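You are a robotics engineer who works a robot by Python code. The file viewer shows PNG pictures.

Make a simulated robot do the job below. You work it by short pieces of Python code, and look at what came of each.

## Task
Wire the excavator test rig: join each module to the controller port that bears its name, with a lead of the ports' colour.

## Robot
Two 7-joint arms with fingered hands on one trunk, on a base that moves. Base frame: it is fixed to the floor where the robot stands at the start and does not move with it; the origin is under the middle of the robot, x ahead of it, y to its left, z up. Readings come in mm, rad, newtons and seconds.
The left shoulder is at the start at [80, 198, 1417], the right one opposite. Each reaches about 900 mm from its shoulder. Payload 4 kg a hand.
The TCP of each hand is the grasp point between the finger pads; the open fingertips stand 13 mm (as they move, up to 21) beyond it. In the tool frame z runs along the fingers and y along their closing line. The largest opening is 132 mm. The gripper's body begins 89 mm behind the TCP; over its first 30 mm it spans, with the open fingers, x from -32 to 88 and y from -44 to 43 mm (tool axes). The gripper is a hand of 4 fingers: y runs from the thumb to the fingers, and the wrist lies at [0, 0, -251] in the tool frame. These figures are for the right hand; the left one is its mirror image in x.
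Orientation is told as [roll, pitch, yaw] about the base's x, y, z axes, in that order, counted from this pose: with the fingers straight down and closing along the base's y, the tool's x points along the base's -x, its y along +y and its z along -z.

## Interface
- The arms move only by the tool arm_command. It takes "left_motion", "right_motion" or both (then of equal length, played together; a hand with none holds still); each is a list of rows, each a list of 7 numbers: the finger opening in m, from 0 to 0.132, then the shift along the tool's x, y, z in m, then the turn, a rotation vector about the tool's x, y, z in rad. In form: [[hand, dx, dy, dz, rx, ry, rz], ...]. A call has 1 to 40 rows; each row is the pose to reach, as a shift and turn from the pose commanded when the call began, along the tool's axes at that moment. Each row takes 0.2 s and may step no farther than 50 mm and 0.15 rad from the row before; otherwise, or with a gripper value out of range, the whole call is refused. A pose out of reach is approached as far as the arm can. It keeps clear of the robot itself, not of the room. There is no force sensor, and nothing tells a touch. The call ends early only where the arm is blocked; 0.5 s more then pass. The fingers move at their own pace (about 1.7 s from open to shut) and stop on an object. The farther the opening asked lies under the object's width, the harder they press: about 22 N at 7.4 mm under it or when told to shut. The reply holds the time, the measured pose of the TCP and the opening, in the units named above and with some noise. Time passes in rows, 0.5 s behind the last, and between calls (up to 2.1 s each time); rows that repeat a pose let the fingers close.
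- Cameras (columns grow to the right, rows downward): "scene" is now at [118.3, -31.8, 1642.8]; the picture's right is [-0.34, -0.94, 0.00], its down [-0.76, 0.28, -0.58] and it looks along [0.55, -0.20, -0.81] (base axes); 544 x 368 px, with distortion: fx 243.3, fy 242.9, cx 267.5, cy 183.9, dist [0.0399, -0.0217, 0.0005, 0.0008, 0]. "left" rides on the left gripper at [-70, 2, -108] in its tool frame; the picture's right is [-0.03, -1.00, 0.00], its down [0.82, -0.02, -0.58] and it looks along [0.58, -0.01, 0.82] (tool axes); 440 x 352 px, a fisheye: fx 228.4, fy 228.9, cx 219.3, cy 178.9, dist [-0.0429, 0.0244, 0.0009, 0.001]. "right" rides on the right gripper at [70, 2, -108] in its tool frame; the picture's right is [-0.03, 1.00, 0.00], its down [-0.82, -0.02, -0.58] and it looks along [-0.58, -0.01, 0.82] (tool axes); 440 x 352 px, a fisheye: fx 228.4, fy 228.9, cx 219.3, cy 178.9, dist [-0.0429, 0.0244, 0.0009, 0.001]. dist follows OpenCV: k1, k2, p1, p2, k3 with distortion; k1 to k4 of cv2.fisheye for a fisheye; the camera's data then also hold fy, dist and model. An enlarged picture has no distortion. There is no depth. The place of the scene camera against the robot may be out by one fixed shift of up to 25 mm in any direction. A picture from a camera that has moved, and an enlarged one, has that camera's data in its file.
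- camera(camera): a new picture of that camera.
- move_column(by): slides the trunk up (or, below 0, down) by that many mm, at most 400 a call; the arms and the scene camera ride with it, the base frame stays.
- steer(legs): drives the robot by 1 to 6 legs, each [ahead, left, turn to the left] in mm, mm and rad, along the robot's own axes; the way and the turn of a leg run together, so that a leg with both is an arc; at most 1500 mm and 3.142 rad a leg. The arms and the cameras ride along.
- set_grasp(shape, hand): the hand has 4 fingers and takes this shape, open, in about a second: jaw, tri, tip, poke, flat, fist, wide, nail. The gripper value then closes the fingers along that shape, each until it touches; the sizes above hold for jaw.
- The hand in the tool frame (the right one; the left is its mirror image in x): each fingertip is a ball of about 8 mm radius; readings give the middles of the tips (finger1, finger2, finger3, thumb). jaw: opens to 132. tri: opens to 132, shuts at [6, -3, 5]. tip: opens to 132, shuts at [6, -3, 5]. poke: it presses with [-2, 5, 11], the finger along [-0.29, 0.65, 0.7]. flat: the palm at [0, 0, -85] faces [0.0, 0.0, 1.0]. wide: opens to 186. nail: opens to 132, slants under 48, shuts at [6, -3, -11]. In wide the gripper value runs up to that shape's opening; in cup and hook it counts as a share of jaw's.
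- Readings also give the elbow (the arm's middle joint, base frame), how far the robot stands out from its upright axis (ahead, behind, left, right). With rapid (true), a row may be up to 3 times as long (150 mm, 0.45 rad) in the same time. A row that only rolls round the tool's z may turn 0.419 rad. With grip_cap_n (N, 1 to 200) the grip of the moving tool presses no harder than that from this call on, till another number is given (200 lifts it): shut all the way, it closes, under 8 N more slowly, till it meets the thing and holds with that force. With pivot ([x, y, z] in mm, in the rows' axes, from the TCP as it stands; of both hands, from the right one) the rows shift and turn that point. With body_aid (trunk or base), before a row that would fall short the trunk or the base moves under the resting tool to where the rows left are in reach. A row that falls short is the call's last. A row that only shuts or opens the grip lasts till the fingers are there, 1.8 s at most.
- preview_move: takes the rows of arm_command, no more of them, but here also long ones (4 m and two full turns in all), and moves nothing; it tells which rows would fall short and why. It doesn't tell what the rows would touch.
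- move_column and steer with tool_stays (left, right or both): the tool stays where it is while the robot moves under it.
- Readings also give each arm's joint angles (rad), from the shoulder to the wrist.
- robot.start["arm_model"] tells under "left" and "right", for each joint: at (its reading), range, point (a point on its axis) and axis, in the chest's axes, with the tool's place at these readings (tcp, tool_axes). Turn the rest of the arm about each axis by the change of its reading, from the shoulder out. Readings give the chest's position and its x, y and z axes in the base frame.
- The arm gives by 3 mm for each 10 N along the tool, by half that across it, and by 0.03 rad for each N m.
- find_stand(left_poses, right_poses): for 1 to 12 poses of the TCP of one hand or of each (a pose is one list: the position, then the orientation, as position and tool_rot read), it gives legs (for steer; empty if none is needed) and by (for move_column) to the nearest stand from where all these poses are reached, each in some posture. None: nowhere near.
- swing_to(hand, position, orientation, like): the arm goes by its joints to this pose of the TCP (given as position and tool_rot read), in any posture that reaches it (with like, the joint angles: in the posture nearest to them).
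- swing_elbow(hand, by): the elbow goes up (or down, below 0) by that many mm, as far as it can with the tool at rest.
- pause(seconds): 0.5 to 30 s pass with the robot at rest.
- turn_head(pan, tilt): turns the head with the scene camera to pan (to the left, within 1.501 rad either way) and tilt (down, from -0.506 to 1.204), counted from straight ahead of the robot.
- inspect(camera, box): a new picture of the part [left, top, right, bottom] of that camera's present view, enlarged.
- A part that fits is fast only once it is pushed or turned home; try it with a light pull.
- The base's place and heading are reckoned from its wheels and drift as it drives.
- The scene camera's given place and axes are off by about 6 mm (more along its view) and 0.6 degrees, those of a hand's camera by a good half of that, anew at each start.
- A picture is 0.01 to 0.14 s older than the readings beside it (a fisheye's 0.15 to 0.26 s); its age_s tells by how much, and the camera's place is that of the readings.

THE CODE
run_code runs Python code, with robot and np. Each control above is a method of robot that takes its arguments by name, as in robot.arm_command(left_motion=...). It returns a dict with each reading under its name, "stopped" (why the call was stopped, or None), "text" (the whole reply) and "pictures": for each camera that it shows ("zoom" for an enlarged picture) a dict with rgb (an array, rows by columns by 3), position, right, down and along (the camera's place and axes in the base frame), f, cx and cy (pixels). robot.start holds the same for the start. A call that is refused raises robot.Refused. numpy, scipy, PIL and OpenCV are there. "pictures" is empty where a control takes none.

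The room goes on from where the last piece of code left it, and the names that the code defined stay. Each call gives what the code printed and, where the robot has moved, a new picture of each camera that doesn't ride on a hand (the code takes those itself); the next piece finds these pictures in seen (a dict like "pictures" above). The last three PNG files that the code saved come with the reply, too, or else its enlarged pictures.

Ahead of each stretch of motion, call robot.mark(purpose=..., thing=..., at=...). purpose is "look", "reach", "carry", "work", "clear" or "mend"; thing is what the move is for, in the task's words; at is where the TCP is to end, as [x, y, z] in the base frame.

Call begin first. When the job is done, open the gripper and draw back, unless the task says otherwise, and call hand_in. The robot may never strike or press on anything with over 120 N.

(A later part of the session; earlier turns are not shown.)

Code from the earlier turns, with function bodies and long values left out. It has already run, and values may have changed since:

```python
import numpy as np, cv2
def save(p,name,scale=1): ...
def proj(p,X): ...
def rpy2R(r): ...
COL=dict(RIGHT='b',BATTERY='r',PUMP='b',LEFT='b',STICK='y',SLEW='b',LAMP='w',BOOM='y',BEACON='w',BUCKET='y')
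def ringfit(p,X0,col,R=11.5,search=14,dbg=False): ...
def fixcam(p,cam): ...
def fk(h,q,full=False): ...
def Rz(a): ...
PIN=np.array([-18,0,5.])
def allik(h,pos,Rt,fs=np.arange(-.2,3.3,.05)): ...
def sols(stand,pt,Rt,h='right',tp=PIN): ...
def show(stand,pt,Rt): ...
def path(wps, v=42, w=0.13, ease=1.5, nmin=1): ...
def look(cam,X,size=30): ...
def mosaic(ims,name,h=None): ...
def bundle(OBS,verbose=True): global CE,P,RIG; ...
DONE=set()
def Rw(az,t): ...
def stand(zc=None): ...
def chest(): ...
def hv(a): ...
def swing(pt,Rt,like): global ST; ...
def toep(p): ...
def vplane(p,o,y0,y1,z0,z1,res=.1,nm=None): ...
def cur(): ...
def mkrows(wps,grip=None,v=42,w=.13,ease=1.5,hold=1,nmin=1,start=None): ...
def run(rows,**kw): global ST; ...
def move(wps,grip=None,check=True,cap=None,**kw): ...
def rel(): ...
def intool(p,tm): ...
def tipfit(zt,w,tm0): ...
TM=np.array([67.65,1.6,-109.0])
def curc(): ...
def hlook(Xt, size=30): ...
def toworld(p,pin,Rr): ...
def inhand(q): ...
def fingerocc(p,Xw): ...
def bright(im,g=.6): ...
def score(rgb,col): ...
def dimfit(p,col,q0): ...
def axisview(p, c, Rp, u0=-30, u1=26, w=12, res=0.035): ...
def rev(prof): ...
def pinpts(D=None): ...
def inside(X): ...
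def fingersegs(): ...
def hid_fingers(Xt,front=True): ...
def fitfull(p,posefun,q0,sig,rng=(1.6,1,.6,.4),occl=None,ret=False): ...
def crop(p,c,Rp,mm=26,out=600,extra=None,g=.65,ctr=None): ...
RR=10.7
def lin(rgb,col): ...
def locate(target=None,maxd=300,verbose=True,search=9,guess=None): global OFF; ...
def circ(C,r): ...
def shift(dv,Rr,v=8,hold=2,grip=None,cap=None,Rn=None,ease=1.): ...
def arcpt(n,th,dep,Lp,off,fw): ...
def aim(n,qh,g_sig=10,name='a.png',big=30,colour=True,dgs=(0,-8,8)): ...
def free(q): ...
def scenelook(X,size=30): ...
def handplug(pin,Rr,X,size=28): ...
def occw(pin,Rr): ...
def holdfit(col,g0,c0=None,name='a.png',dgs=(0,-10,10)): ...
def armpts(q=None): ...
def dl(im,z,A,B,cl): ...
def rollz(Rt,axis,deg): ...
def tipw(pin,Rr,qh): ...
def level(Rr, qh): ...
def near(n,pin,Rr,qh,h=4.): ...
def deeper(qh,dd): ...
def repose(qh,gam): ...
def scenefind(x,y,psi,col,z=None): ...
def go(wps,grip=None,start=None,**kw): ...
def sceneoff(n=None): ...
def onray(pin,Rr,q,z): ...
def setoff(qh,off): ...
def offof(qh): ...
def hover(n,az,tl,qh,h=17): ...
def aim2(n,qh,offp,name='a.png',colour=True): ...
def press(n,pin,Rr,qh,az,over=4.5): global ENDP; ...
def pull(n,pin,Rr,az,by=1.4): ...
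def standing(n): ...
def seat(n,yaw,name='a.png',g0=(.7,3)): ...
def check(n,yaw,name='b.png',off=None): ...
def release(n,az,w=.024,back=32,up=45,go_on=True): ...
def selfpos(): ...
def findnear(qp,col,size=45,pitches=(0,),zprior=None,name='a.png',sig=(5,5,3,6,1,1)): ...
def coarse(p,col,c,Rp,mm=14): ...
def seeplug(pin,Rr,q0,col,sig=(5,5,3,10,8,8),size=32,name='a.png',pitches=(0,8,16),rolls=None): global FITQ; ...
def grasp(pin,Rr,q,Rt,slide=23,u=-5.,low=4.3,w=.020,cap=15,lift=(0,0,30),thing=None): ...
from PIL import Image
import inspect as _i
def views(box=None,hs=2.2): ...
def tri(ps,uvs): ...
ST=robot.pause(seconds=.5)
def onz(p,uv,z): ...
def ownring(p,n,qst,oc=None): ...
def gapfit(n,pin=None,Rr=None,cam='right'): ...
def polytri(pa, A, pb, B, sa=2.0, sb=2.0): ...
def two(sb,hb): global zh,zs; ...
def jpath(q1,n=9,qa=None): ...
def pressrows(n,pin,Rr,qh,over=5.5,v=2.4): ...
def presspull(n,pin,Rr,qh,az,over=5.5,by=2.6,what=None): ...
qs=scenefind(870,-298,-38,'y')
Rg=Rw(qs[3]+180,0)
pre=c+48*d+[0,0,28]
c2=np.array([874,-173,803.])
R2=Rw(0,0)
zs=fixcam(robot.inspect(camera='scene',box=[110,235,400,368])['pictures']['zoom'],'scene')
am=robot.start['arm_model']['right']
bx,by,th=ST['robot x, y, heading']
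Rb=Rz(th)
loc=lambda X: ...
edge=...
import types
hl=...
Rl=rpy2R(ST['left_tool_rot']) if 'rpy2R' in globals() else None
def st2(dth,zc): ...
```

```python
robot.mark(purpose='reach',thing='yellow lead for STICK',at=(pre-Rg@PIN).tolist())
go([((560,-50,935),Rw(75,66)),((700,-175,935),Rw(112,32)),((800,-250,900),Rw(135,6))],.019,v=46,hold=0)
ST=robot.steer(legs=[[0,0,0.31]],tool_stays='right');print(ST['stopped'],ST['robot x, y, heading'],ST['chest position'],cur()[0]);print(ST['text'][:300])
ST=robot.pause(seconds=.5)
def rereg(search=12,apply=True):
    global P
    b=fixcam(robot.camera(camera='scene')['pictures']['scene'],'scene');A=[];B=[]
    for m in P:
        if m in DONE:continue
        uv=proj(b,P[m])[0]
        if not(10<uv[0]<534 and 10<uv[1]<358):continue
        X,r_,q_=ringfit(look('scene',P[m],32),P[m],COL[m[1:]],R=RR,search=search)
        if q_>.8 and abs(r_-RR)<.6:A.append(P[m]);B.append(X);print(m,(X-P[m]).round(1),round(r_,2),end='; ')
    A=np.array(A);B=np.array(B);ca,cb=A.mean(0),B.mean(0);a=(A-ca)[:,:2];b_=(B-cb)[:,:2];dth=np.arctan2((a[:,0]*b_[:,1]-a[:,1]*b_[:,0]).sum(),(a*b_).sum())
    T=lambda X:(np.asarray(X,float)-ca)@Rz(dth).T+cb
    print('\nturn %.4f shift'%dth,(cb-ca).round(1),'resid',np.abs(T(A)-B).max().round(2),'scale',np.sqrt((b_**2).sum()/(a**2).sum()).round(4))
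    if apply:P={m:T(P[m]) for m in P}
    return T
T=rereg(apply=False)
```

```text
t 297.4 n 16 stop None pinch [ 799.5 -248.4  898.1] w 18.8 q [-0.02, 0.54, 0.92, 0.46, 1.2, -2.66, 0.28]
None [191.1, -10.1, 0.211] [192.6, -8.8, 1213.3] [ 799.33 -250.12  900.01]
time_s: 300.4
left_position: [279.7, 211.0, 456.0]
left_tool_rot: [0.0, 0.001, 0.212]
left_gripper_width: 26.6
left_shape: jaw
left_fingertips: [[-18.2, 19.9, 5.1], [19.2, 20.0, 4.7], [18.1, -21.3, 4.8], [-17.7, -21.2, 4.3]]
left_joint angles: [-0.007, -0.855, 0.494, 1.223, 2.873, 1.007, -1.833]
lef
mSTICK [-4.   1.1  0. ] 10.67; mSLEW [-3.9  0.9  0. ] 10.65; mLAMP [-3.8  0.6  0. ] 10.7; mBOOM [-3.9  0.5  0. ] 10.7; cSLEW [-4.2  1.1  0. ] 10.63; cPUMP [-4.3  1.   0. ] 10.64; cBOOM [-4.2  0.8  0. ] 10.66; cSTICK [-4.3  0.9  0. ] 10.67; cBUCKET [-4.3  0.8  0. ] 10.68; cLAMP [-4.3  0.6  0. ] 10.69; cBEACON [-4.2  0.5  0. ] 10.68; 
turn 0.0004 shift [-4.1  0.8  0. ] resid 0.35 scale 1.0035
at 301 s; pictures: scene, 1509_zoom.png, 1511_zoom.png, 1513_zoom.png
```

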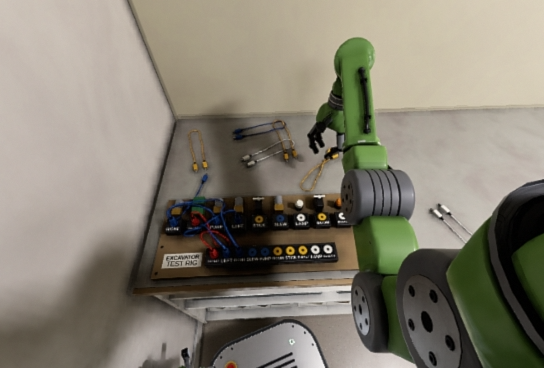

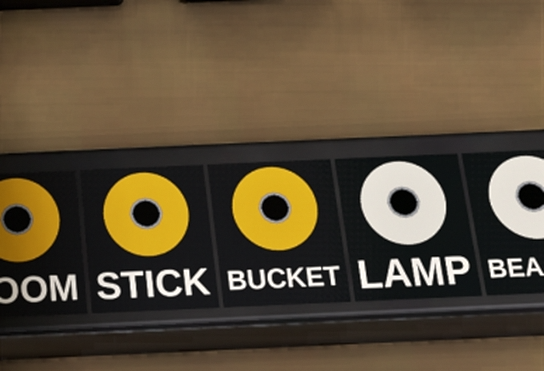

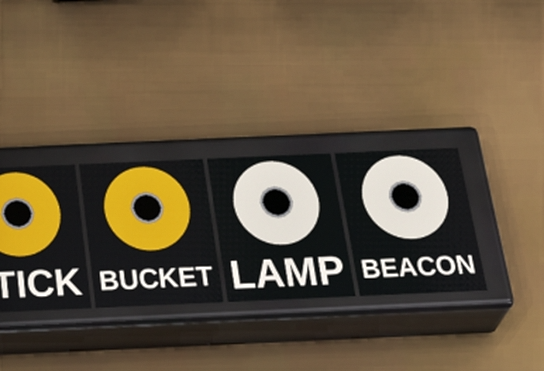

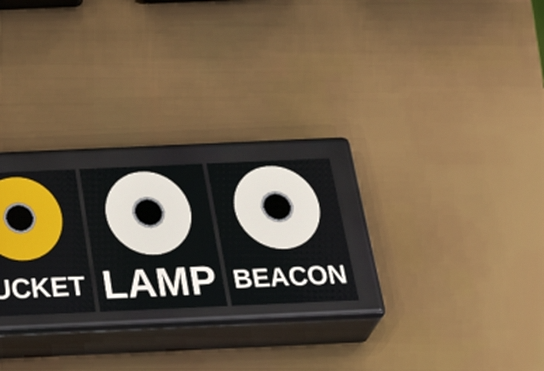

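```python
P={m:T(P[m]) for m in P};qs[:3]=T(qs[:3]);c,Rp=free(qs);d=Rp[:,0];Rg=Rw(qs[3]+180,0);pre=c+48*d+[0,0,28]
go([(pre+[-20,15,30],Rg),(pre,Rg)],.019,v=36,hold=2)
pin,Rr,q=findnear(qs,'y');print(q.round(1),pin.round(1));views(None,2)
```

```text
t 303.3 n 8 stop None pinch [ 905.3 -326.2  832.3] w 18.8 q [0.43, 0.76, 0.5, 0.48, 0.75, -2.16, -0.39]
plug [ 864.4 -292.3  805.1  -36.9    0.8   -0. ] (131, 161)
height over plug: by size 26.5, by reading 29.0
[ 864.7 -292.6  803.5  -36.9    0.8   -0. ] [ 903.1 -322.4  831.6]
at 303 s; pictures: scene, a.png, h.png
```

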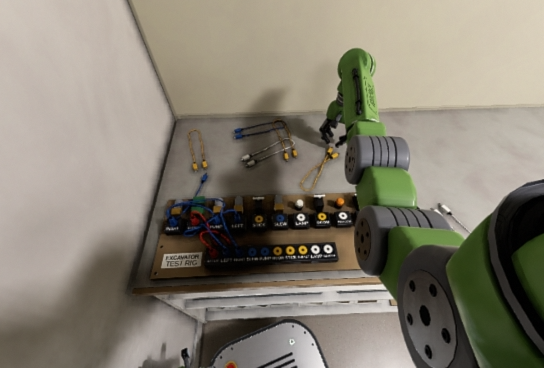

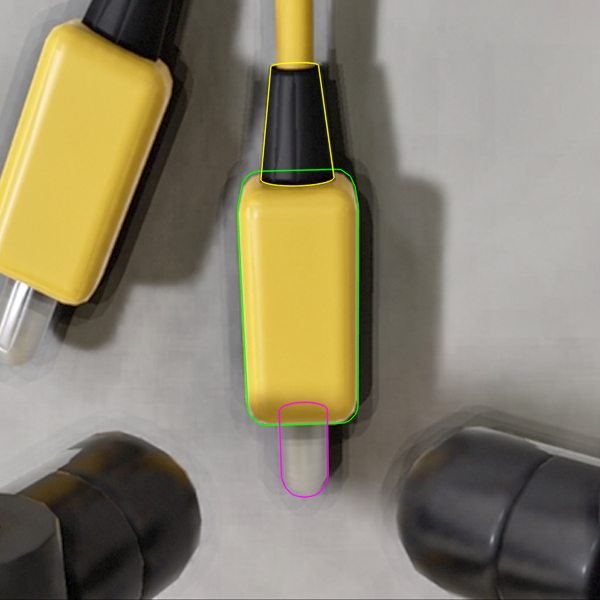

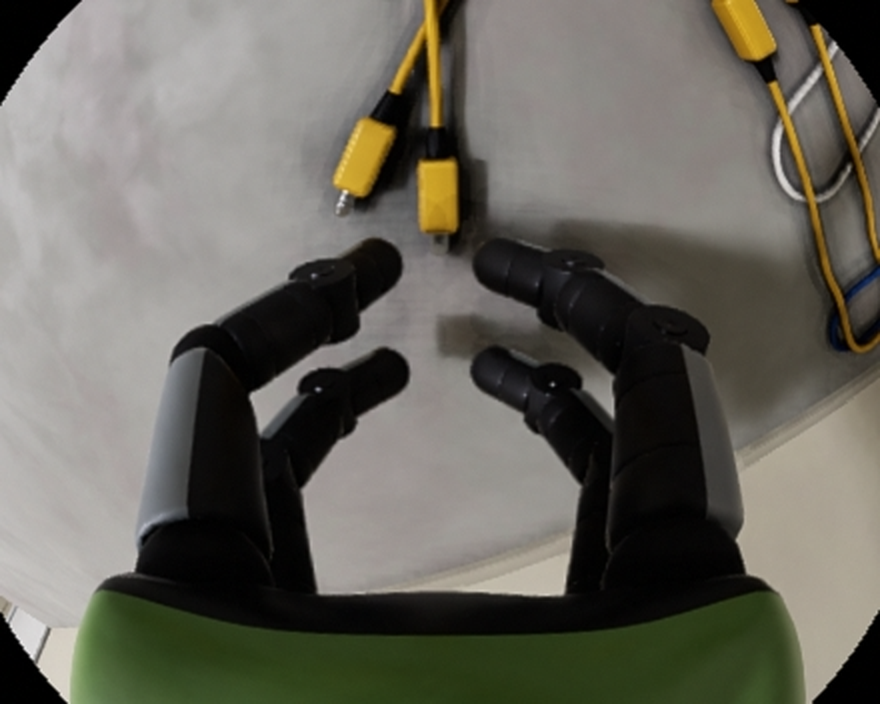

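```python
c,Rp=free(q);d=Rp[:,0]*[1,1,0];Rg=Rw(q[3]+180,0);tg=c-5*d+[0,0,4.3]
robot.mark(purpose='reach',thing='first plug of the yellow STICK lead',at=(tg-Rg@PIN).tolist())
go([(tg+55*d+[0,0,11],Rg),(tg+54*d+[0,0,4.6],Rg),(tg+40*d+[0,0,4],Rg),(tg+[0,0,4],Rg)],.019,start=(pin,Rr),v=9,hold=2,ease=1)
views(None,2);pin,Rr=curc();q2=seeplug(pin,Rr,q,'y',sig=(5,5,2,6,1,1),pitches=(0,));print(((q2[:3]-pin)@Rp).round(1),cur()[0])
```

```text
t 305.8 n 12 stop None pinch [ 861.2 -291.3  810.7] w 19.5 q [0.39, 0.42, 0.76, 0.63, 0.82, -2.27, -0.28]
plug [ 859.5 -292.3  805.3  -34.6    1.8    1.9] (124, 152)
[ 1.4 -1.6 -6.7] [ 861.21 -291.33  810.67]
at 306 s; pictures: scene, h.png, a.png
```

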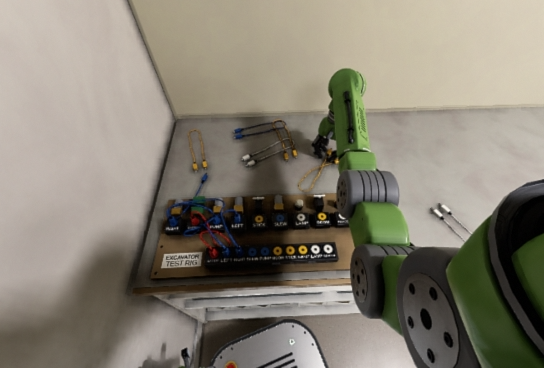

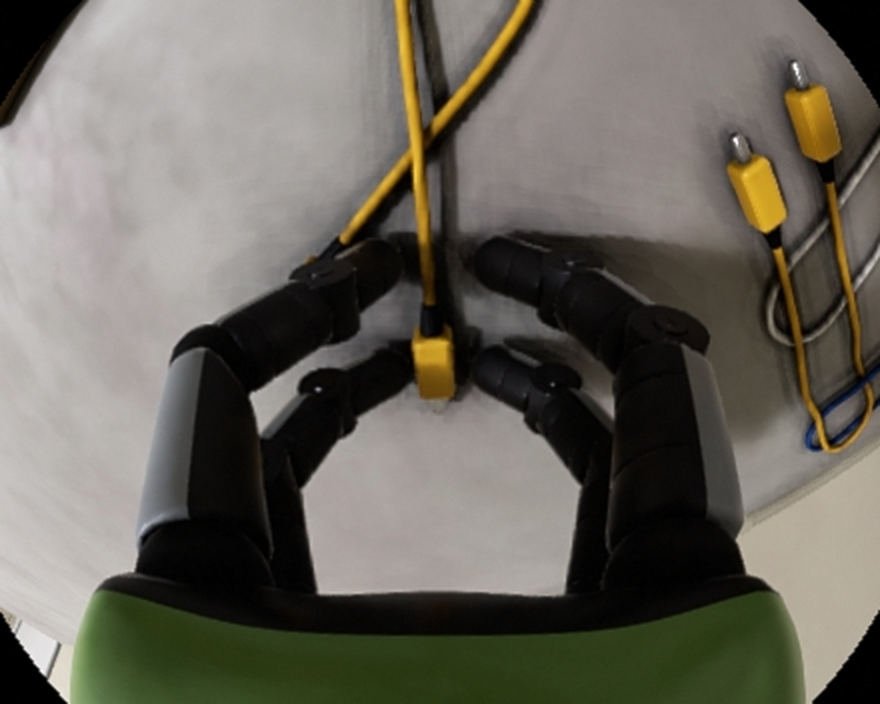

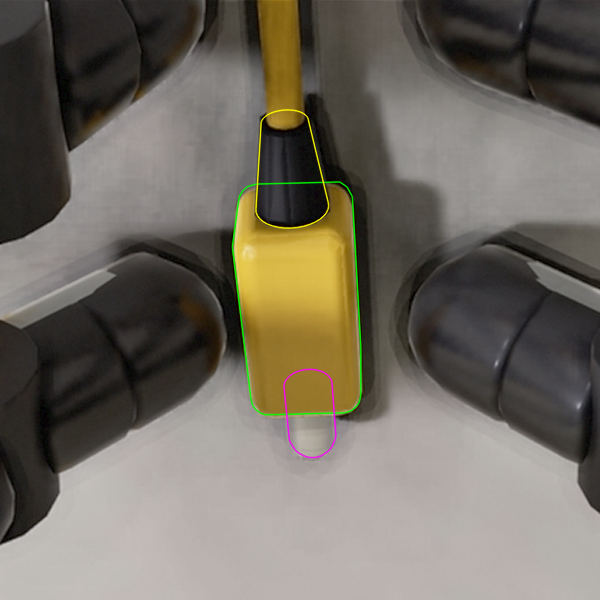

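```python
tg=pin+Rp@np.array([1.4-5.3,-1.4,0])*[1,1,0]+[0,0,-3.8]
rows=mkrows([(tg+[0,0,2.5],Rr),(tg,Rr)],grip=.019,v=3.5,hold=0,start=(pin,Rr),ease=0);rows+=[[0.]+rows[-1][1:]]*2;run(rows,grip_cap_n=15);print(ST['right_fingertips'])
p,Rc_=cur();robot.mark(purpose='carry',thing='yellow plug to the STICK module',at=(P['mSTICK']+[0,0,60]).tolist())
run(mkrows([(p+[0,0,12],Rc_),(p+[-8,6,45],Rc_)],v=12,hold=1));print(ST['right_fingertips'])
qh=holdfit('y',90);views(None,1.6)
```

```text
t 307.6 n 5 stop None pinch [ 857.  -290.5  808.4] w 4.6 q [0.38, 0.4, 0.78, 0.64, 0.83, -2.28, -0.27]
[[16.9, 10.3, 4.9], [-17.6, 13.0, 5.0], [-18.1, -13.2, 5.3], [19.2, -8.1, 5.0]]
t 309.5 n 7 stop None pinch [ 849.5 -285.   852.2] w 0.0 q [0.38, 0.35, 0.95, 0.6, 0.93, -2.43, -0.16]
[[17.6, 7.9, 5.5], [-19.0, 10.8, 5.2], [-17.8, -12.1, 4.2], [19.5, -5.8, 6.2]]
inhand [-23.   -0.5  11.8  92.4  -2.4   0.9] (99, 118) pinch u,off [-4.7  0.4  7. ]
at 309 s; pictures: scene, a.png, h.png
```

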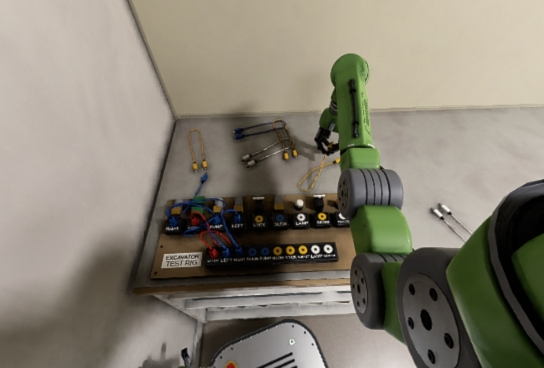

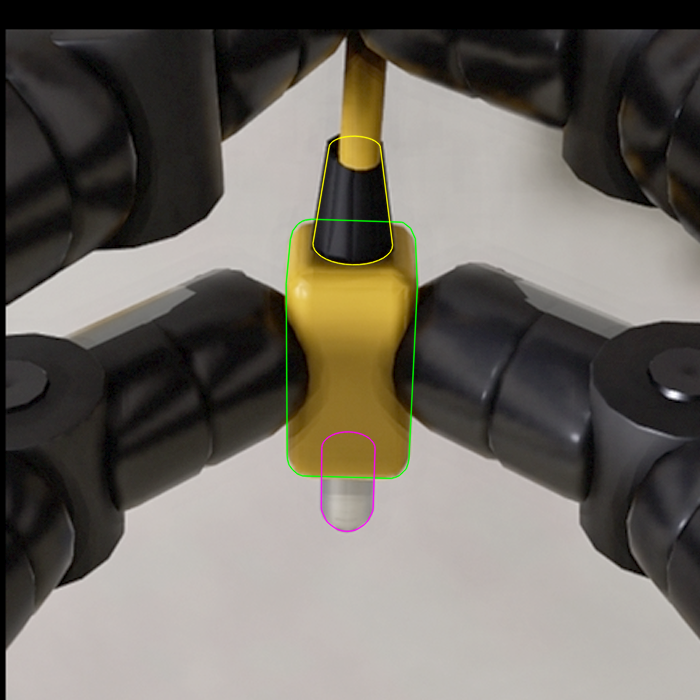

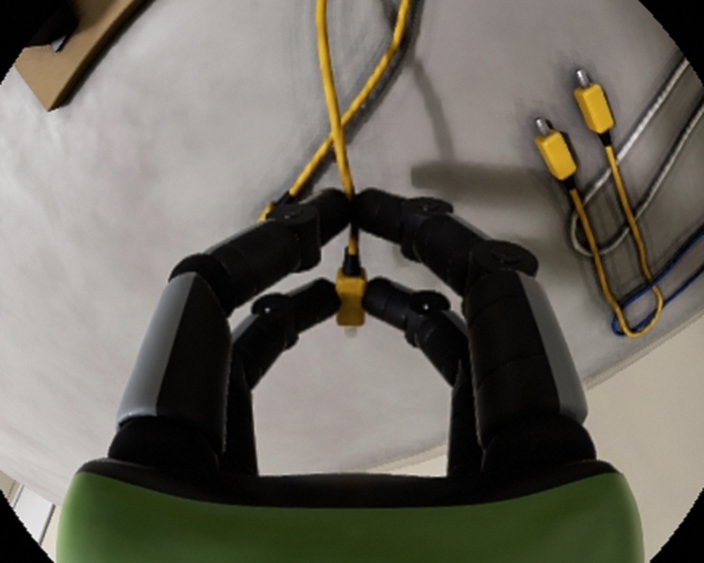

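```python
n='mSTICK';az=72;qh=setoff(qh,6.);hov,Rt=hover(n,az,78,qh);hov=hov-np.array([2,0,-2])
wps=[((820,-300,970),Rw(122,22)),((795,-310,1090),Rw(98,50)),((778,-270,1165),Rw(84,70)),((768,-170,1172),Rw(80,75)),((767,-115,1145),Rw(80,76)),((767,-72,1100),Rw(80,76)),((760,-25,1030),Rw(78,77)),((728,5,965),Rw(75,78)),((668,0,925),Rt),(hov+[4,-2,22],Rt),(hov,Rt)]
go(wps,0,v=30,hold=2,ease=2)
pin,Rr,qh=aim2(n,qh,6.);views(None,2)
```

```text
Traceback (most recent call last):
  File "code167", line 3, in <module>
    go(wps,0,v=30,hold=2,ease=2)
    ~~^^^^^^^^^^^^^^^^^^^^^^^^^^
  File "code75", line 9, in go
    if 'every row is in reach' not in t: raise RuntimeError(t)
                                         ^^^^^^^^^^^^^^^^^^^^^
RuntimeError: right hand would fall short: row 5, 6, 7, 8, 9, 10, 11, 12, 13, 14, 15, 16, 17, 18, 19, 20, 21, 22, 23, 24, 25, 28 (row 5: joint 4, 6 at its end (1 is at the shoulder); short by 14.0 mm and 0.052 rad; another posture of the arm reaches the last pose; with body_aid the robot looks for a place from which the rows are in reach)
right fingertips at the last pose, as now bent (base frame): [[626.0, -11.0, 907.0], [627.0, -21.0, 872.0], [605.0, -15.0, 871.0], [612.0, -7.0, 907.0]]
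at 309 s; pictures: scene
```

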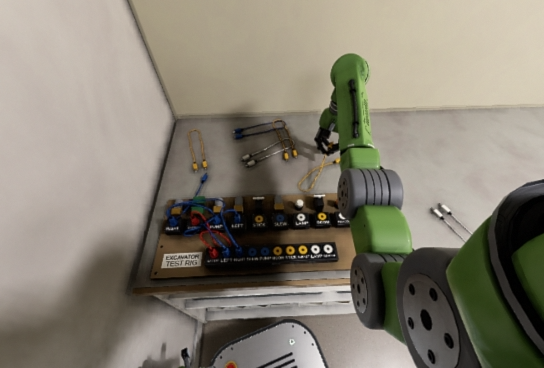

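```python
def pv(wps,grip=0,**kw):
    rows=mkrows(wps,grip,**kw);t=robot.preview_move(right_motion=rows)['text'].split('\n')[0];print(len(rows),t[:230]);return 'every row' in t
for a1 in(80,65):
  wps=[((835,-290,920),Rw(a1+20,10)),((800,-285,1010),Rw(a1-15,35)),((765,-280,1110),Rw(35,58)),((745,-240,1168),Rw(32,70)),((738,-150,1172),Rw(35,74)),((738,-95,1145),Rw(38,75)),((738,-55,1100),Rw(42,76)),((738,-15,1030),Rw(52,77)),((718,8,965),Rw(64,78)),((668,0,925),Rt),(hov+[4,-2,22],Rt),(hov,Rt)]
  if pv(wps,v=30,hold=2,ease=2):break
```

```text
Traceback (most recent call last):
  File "code168", line 5, in <module>
    if pv(wps,v=30,hold=2,ease=2):break
       ~~^^^^^^^^^^^^^^^^^^^^^^^^
  File "code168", line 2, in pv
    rows=mkrows(wps,grip,**kw);t=robot.preview_move(right_motion=rows)['text'].split('\n')[0];print(len(rows),t[:230]);return 'every row' in t
                                 ~~~~~~~~~~~~~~~~~~^^^^^^^^^^^^^^^^^^^
Refused: the rows must be a list of 1 to 40 entries
at 309 s; pictures: none, as the robot has not moved
```

```python
for a1 in(80,65,50):
  wps=[((835,-290,920),Rw(a1+20,10)),((800,-285,1010),Rw(a1-15,35)),((765,-280,1110),Rw(35,58)),((745,-240,1168),Rw(32,70)),((738,-125,1170),Rw(36,74))]
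  if pv(wps,v=34,w=.145,hold=1,ease=2):go(wps,0,v=34,w=.145,hold=1,ease=2);break
ST=robot.pause(seconds=.5)
z=robot.inspect(camera='right',box=[150,140,310,300])['pictures']['zoom'];zh=fixcam(z,'right');Image.fromarray(np.asarray(z['rgb'])).resize((880,880),Image.LANCZOS).save('h.png')
```

```text
24 every row is in reach
t 315.2 n 24 stop None pinch [ 736.3 -125.6 1169.8] w 0.0 q [0.55, -0.61, 1.61, 1.62, 1.51, -1.88, 1.75]
at 317 s; pictures: scene, h.png
```

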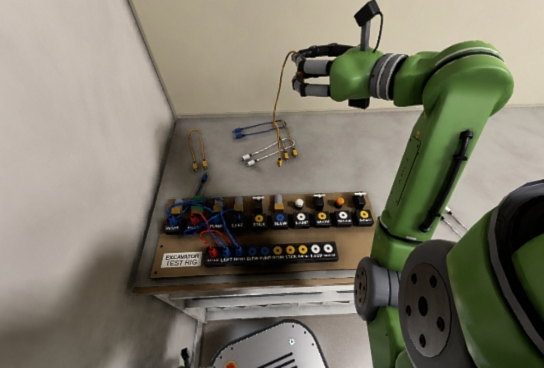

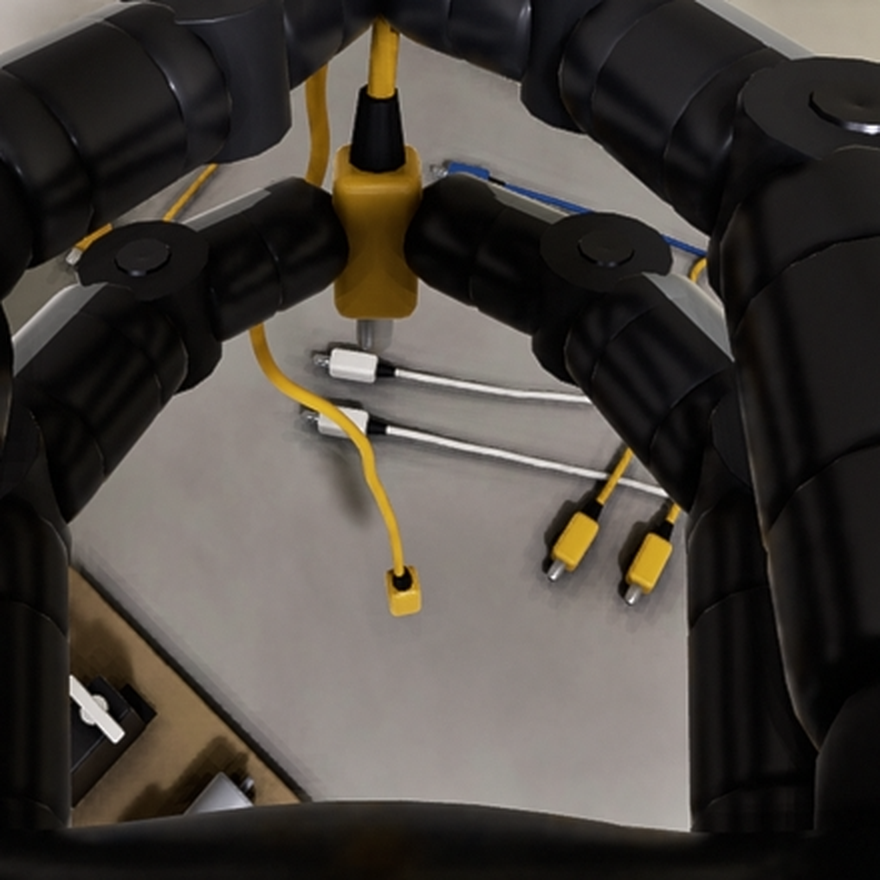

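```python
print(onz(zh,(202,296),850).round())
wps=[((739,-98,1145),Rw(38,75)),((739,-58,1100),Rw(42,76)),((738,-15,1030),Rw(52,77)),((718,8,965),Rw(64,78)),((668,0,925),Rt),(hov+[4,-2,22],Rt),(hov,Rt)]
robot.mark(purpose='carry',thing='yellow plug to the STICK module',at=(hov-Rt@PIN).tolist())
go(wps,0,v=28,hold=2,ease=1.5)
pin,Rr,qh=aim2(n,qh,6.);views(None,2)
```

```text
[[784. -95. 850.]]
t 320.0 n 18 stop stopped in row 15 (right hand): the arm was blocked; the commanded pose is now the measured one pinch [647.9  -6.8 914.3] w 0.0 q [0.42, -0.72, 0.93, 1.67, 1.92, -1.84, 0.86] stopped in row 15 (right hand): the arm was blocked; the commanded pose is now the measured one
inhand [-22.1  -0.4  10.5  90.9  -1.7  -1.2] (103, 116) pinch u,off [-4.1  0.1  5.6] | axis [-0.05 -0.21 -0.98] tilt 12.5 tip-port [24.  12.1 63.4] pinch-port [23.7 11.8 87.6] OFF [-2.8  1.7  0.4]
  blended off 5.8 tip-port [24.1 12.3 63.2]
at 320 s; pictures: scene, a.png, h.png
```

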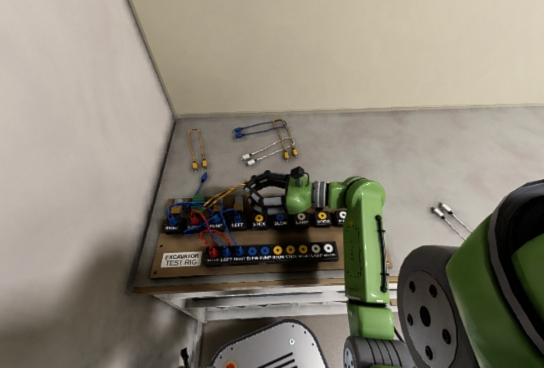

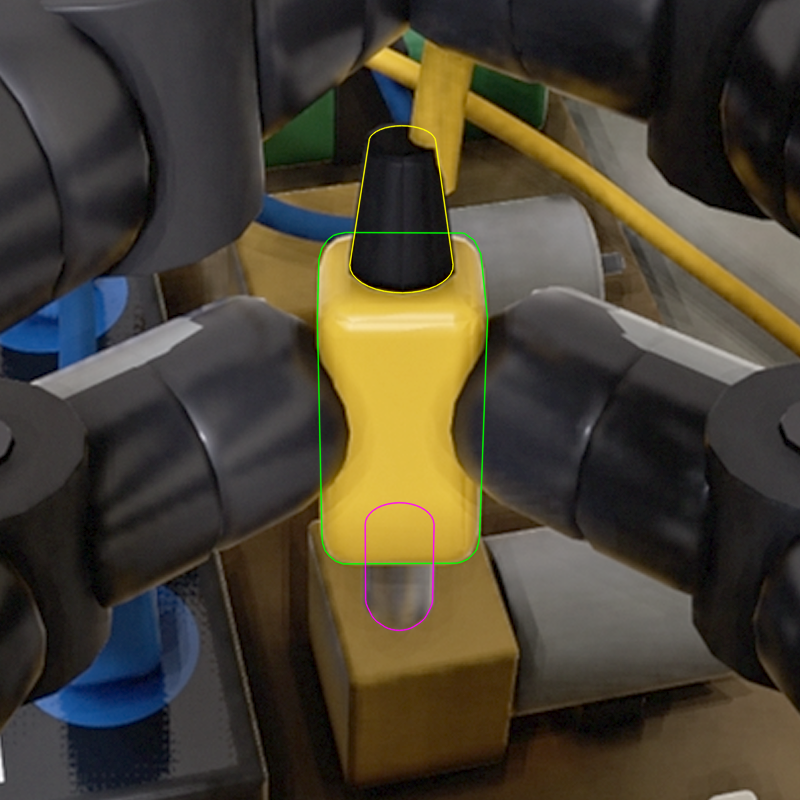

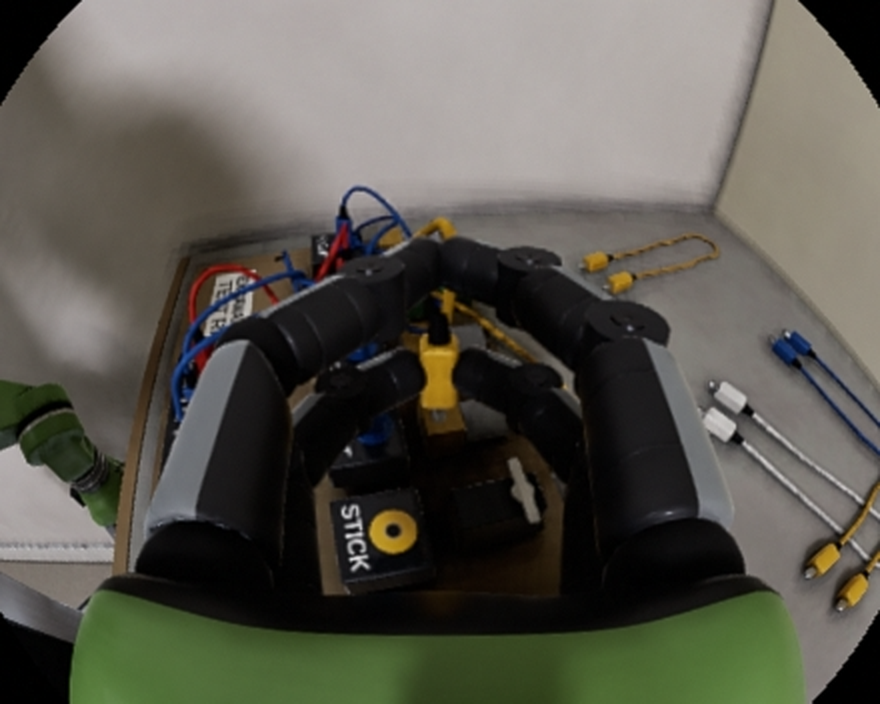

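```python
print(ST['text'])
c_,Rc=chest();p_,R_,pts,_=fk('right',np.array(ST['right_joint angles']),True);print([(c_+Rc@x).round().tolist() for x in pts])
zs=fixcam(robot.inspect(camera='scene',box=[160,150,430,368])['pictures']['zoom'],'scene');save(bright(cv2.resize(np.asarray(zs['rgb']),(1360,928),interpolation=cv2.INTER_CUBIC),.8),'z.png')
hl=robot.camera(camera='left')['pictures']['left']
```

```text
time_s: 320.0
left_position: [279.7, 211.1, 456.0]
left_tool_rot: [0.0, 0.001, 0.212]
left_gripper_width: 26.6
left_shape: jaw
left_fingertips: [[-18.2, 19.9, 5.1], [19.2, 20.0, 4.7], [18.1, -21.3, 4.8], [-17.7, -21.2, 4.3]]
left_joint angles: [-0.007, -0.909, 0.581, 1.189, 2.873, 1.007, -1.833]
left_elbow: [76.3, 167.9, 933.4]
right_position: [646.6, -7.8, 932.9]
right_tool_rot: [0.234, 1.364, -1.663]
right_gripper_width: 0.0
right_shape: tip
right_fingertips: [[18.0, 6.0, 4.6], [-19.0, 10.8, 5.2], [-18.4, -11.1, 3.6], [18.0, -3.3, 4.5]]
right_joint angles: [0.421, -0.717, 0.929, 1.67, 1.922, -1.838, 0.859]
right_elbow: [270.9, -178.6, 927.3]
right joints allow a turn about the tool's z of: [0.175, -4.014]
trunk travel left (down, up): [-617.0, 223.0]
robot x, y, heading: [191.1, -10.1, 0.211]
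stands out: [475.0, 275.0, 275.0, 355.0]
chest position: [190.8, -9.8, 1207.8]
chest axes: [[0.9778, 0.2096, -0.0008], [-0.2096, 0.9778, 0.0002], [0.0009, 0.0, 1.0]]
head pan, tilt: [-0.351, 0.946]
stopped in row 15 (right hand): the arm was blocked; the commanded pose is now the measured one
[[308.0, -186.0, 1308.0], [308.0, -186.0, 1208.0], [200.0, -163.0, 1081.0], [269.0, -178.0, 925.0], [371.0, -200.0, 921.0], [564.0, -241.0, 984.0], [586.0, -176.0, 970.0]]
at 320 s; pictures: z.png
```

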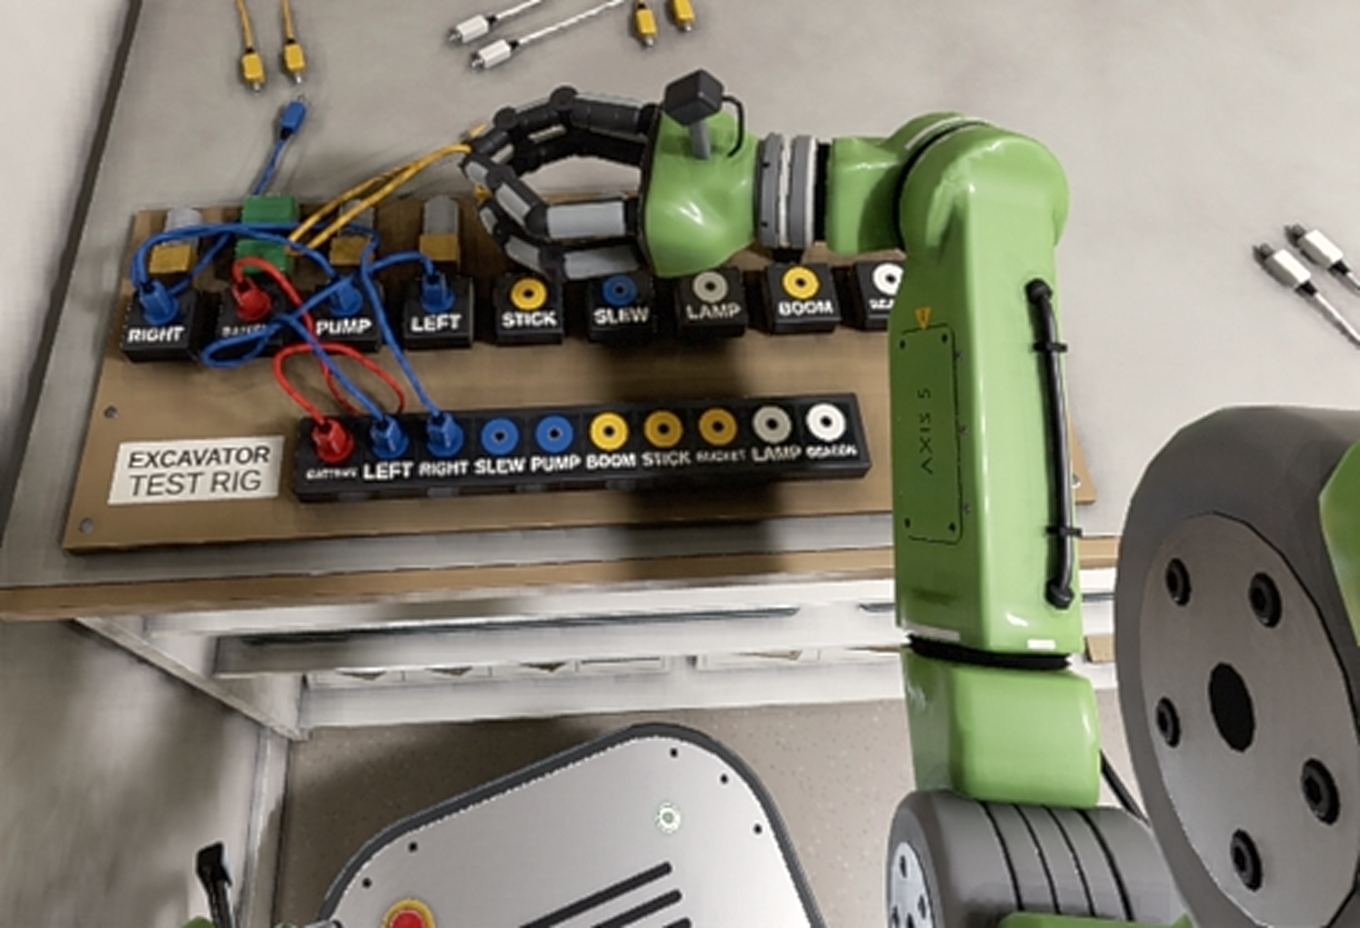

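```python
pts_=path([(np.array([736.3,-125.6,1169.8]),Rw(36,74))]+[(np.asarray(a,float),b) for a,b in wps],28,.13,1.5,1)
for i,(a,b,u) in enumerate(pts_):print(i+1,a.round(),b[:,2].round(2))
for pt in(pts_[12][0],pts_[13][0],pts_[14][0],hov):
    S_=[t for t in sols(stand(),pt,Rt) if t[1][5]<0];print(pt.round(),[np.round(t[1],2).tolist() for t in S_[:3]])
z=robot.inspect(camera='left',box=[0,0,440,352])['pictures']['zoom'];Image.fromarray(np.asarray(z['rgb'])).save('h.png')
```

```text
1 [ 737. -119. 1164.] [ 0.77  0.57 -0.27]
2 [ 739.  -99. 1146.] [ 0.76  0.59 -0.26]
3 [ 739.  -80. 1126.] [ 0.74  0.62 -0.25]
4 [ 739.  -62. 1105.] [ 0.73  0.64 -0.24]
5 [ 739.  -46. 1083.] [ 0.69  0.68 -0.24]
6 [ 739.  -31. 1061.] [ 0.65  0.72 -0.23]
7 [ 738.  -18. 1037.] [ 0.61  0.76 -0.23]
8 [ 736.   -7. 1012.] [ 0.56  0.8  -0.22]
9 [729.   3. 988.] [ 0.5   0.84 -0.21]
10 [717.   8. 964.] [ 0.43  0.88 -0.21]
11 [698.   6. 945.] [ 0.37  0.9  -0.21]
12 [675.   2. 930.] [ 0.33  0.92 -0.21]
13 [653.  -5. 916.] [ 0.31  0.93 -0.21]
14 [631. -16. 904.] [ 0.31  0.93 -0.21]
15 [620. -18. 881.] [ 0.31  0.93 -0.21]
16 [619. -17. 872.] [ 0.31  0.93 -0.21]
[653.  -5. 916.] [[0.41, -0.45, 0.53, 1.91, 1.93, -1.88, 1.0], [0.41, -0.57, 0.74, 1.78, 1.92, -1.86, 0.95], [0.41, -0.29, 0.25, 2.08, 1.93, -1.89, 1.06]]
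[631. -16. 904.] [[0.47, -0.52, 0.54, 1.93, 1.98, -1.93, 0.97], [0.47, -0.64, 0.74, 1.8, 1.97, -1.92, 0.91], [0.47, -0.36, 0.26, 2.1, 1.99, -1.95, 1.03]]
[620. -18. 881.] [[0.49, -0.46, 0.34, 2.02, 1.99, -1.95, 0.92], [0.49, -0.61, 0.6, 1.86, 1.98, -1.93, 0.87], [0.49, -0.72, 0.79, 1.73, 1.97, -1.92, 0.81]]
[619. -17. 872.] [[0.48, -0.53, 0.45, 1.93, 1.98, -1.93, 0.86], [0.48, -0.66, 0.67, 1.79, 1.97, -1.91, 0.81], [0.48, -0.34, 0.1, 2.14, 1.99, -1.94, 0.92]]
at 320 s; pictures: h.png
```

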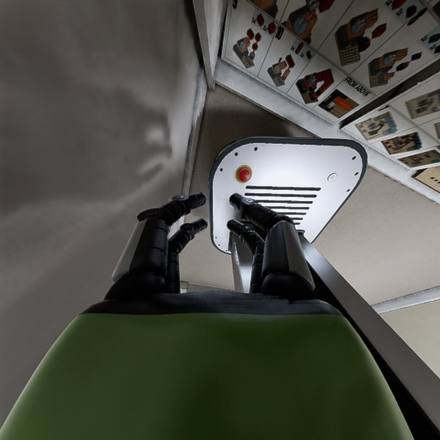

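```python
pin,Rr=locate(n);hov,Rt=hover(n,az,78,qh);p0=cur()[0];ch0=pin.copy()
def creep(wps,pin,Rr,v=6):
    for tg,R_ in wps:
        p0=cur()[0];run(mkrows([(tg,R_)],0,v=v,hold=1,start=(pin,Rr),ease=0));e=cur()[0]-p0-(tg-pin);print('   err',e.round(1),'chest',ST['chest position'][2])
        if ST['stopped'] or np.linalg.norm(e)>3.5:return False
        pin,Rr=tg,R_
    return True
ok=creep([(hov+[12,3,30],Rt),(hov+[2,0,18],Rt),(hov,Rt)],pin,Rr)
if ok:pin,Rr,qh=aim2(n,qh,5.8)
```

```text
loc off [-2.8  1.8  0.3] rot [ 0.   -0.02 -0.  ] inl 72/72 {'mSTICK': 72}
t 321.4 n 5 stop None pinch [633.7 -15.2 897.4] w 0.0 q [0.47, -0.74, 0.91, 1.66, 1.96, -1.9, 0.85]
   err [-2.5  0.9 -0.9] chest 1207.1
t 322.9 n 4 stop None pinch [625.6 -18.5 886.5] w 0.0 q [0.49, -0.77, 0.9, 1.67, 1.97, -1.92, 0.82]
   err [ 1.9 -0.3  1.1] chest 1207.1
t 324.5 n 5 stop None pinch [623.4 -18.6 867.4] w 0.0 q [0.49, -0.76, 0.86, 1.64, 1.97, -1.9, 0.76]
   err [-0.2 -0.1 -1.1] chest 1207.1
inhand [-21.9  -0.3  10.   90.9  -1.8  -0.6] (107, 116) pinch u,off [-3.8  0.2  5.1] | axis [-0.07 -0.22 -0.97] tilt 13.1 tip-port [ 0.5 -1.2 15.9] pinch-port [ 0.8 -0.9 39.7] OFF [-2.   0.3 -1.8]
  blended off 5.6 tip-port [ 0.7 -0.8 15.5]
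at 325 s; pictures: scene, a.png
```

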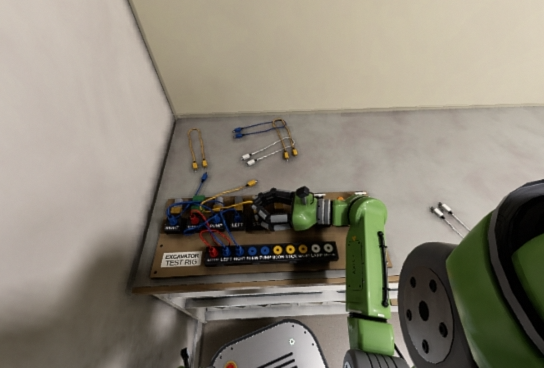

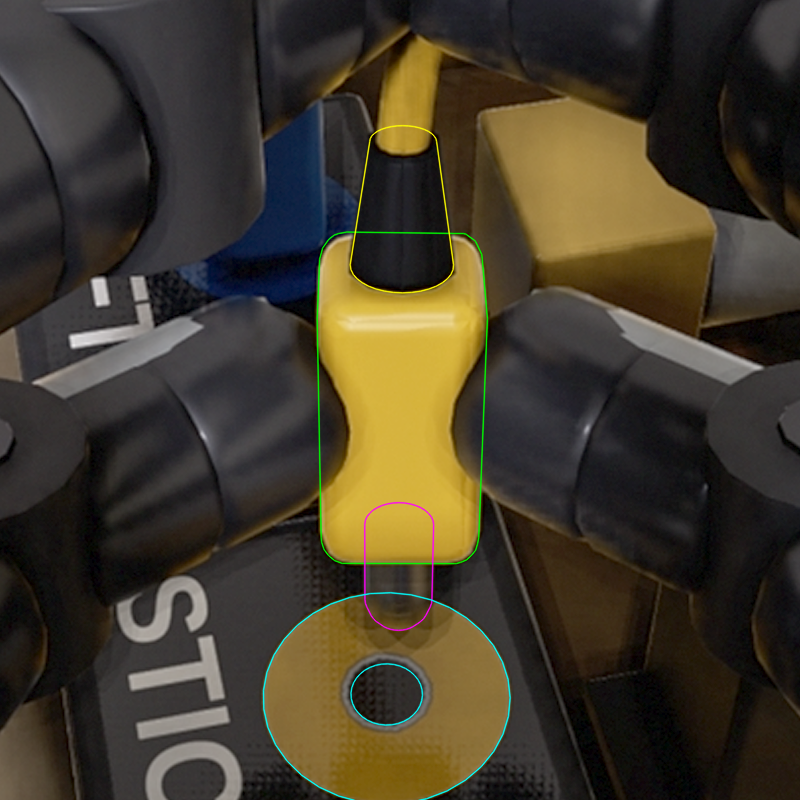

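```python
zh=toworld(intool(robot.inspect(camera='right',box=[200,140,340,300])['pictures']['zoom'],TM),pin,Rr)
im=bright(cv2.resize(np.asarray(zh['rgb']),(1100,1100),interpolation=cv2.INTER_CUBIC),.4)
ex_=hv(-5.5);ey_=hv(84.5)
for xr in(14,20,26,32):
    for z_,cl in((805,(0,255,255)),(835,(255,0,255))):
        w=(proj(zh,np.array([P[n]*[1,1,0]+xr*ex_+yy*ey_+[0,0,z_] for yy in(-10,10)]))+.5)*2.5
        cv2.line(im,tuple(w[0].astype(int)),tuple(w[1].astype(int)),cl,1)
save(im,'a.png')
```

```text
at 325 s; pictures: a.png
```

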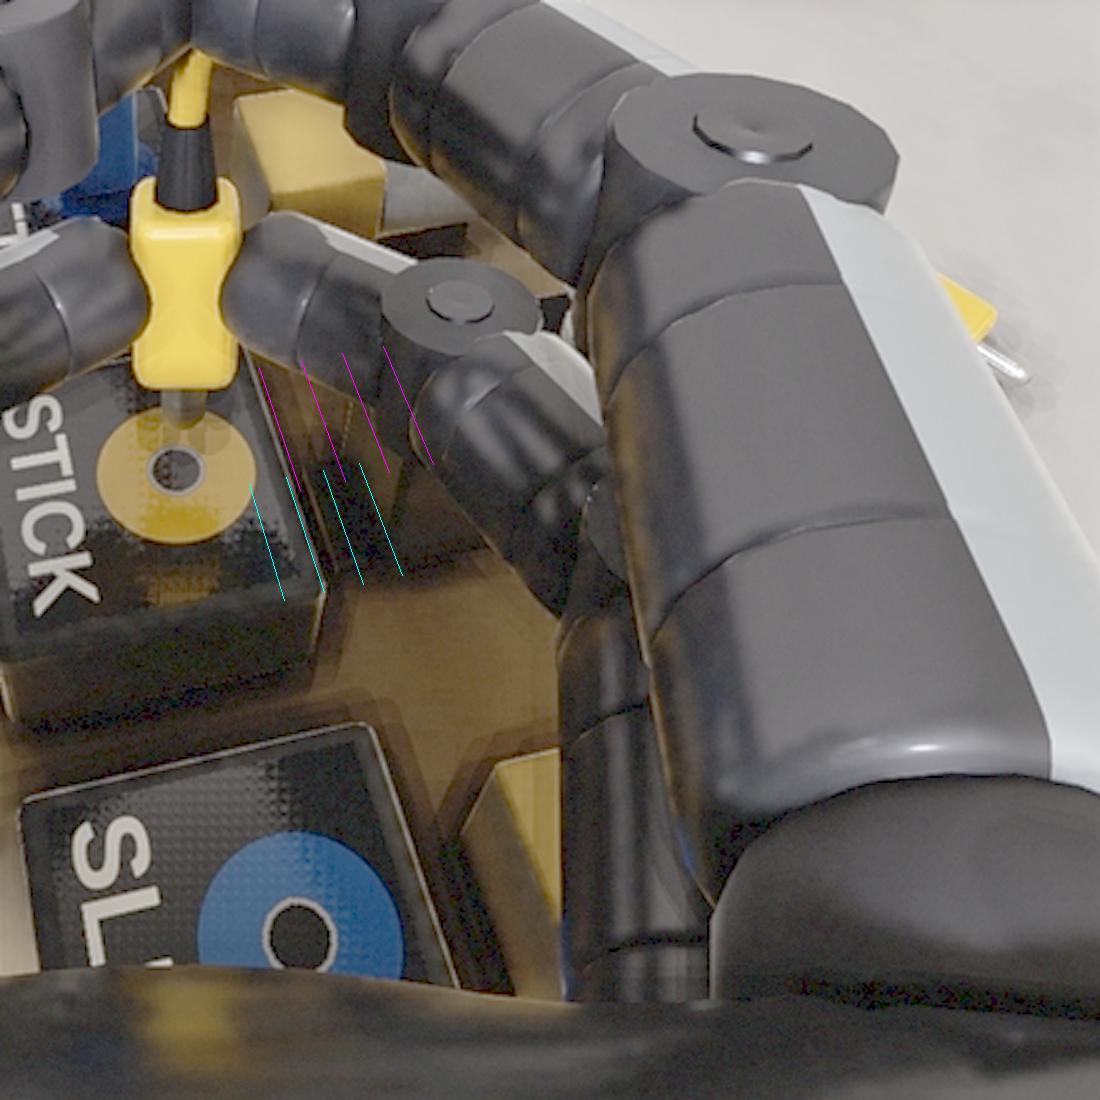

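```python
near(n,pin,Rr,qh)
pin,Rr,qh=aim2(n,qh,5.6,colour=False)
```

```text
t 325.6 n 5 stop None pinch [623.1 -18.5 856.5] w 0.0 q [0.48, -0.74, 0.84, 1.62, 1.96, -1.89, 0.72]
inhand [-21.9  -0.4  10.1  90.9  -1.8  -0.6] (108, 116) pinch u,off [-3.8  0.2  5.2] | axis [-0.07 -0.22 -0.97] tilt 13.1 tip-port [ 0.3 -0.3  4.3] pinch-port [ 0.5 -0.2 28.2] OFF [-0.9  0.5 -1.3]
  blended off 5.5 tip-port [ 0.4 -0.1  4.1]
at 326 s; pictures: scene, a.png
```

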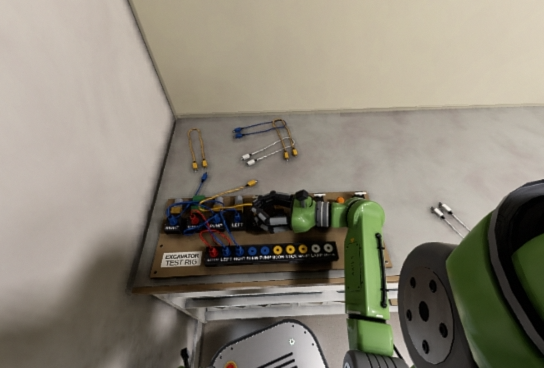

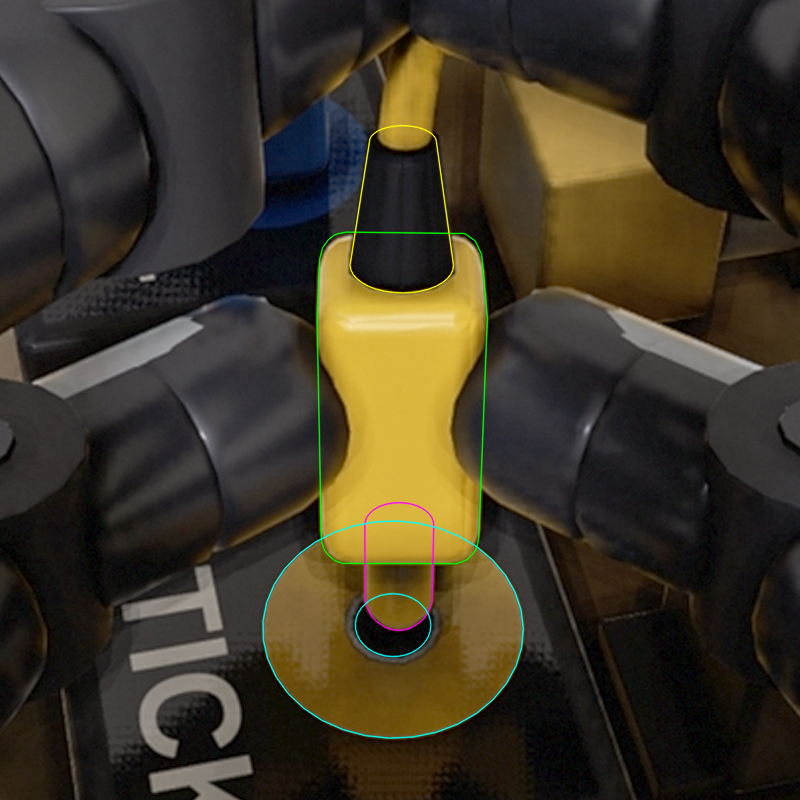

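```python
g,pin,Rr=presspull(n,pin,Rr,qh,az,what='yellow plug into the STICK module port')
```

```text
t 327.9 n 11 stop None pinch [621.5 -22.5 845.9] w 0.0 q [0.51, -0.74, 0.82, 1.59, 1.98, -1.91, 0.68]
seat gap 1.12 [73.1  0.4 -0.6] (68, 102) pinch-port [-1.3 -4.6 16.1]
short of command [0.3 0.6 4.6] [[17.6, 5.1, 5.4], [-17.7, 10.5, 3.9], [-18.4, -11.1, 3.6], [18.1, -5.1, 6.9]]
t 329.0 n 5 stop None pinch [620.6 -22.4 846.1] w 0.0 q [0.51, -0.74, 0.82, 1.6, 1.97, -1.91, 0.7]
seat gap 0.64 [71.9 -1.6 -0.1] (72, 103) pinch-port [-1.4 -4.2 17.1]
pull mm 1.55 hand rose 1.05
at 329 s; pictures: scene, b.png
```

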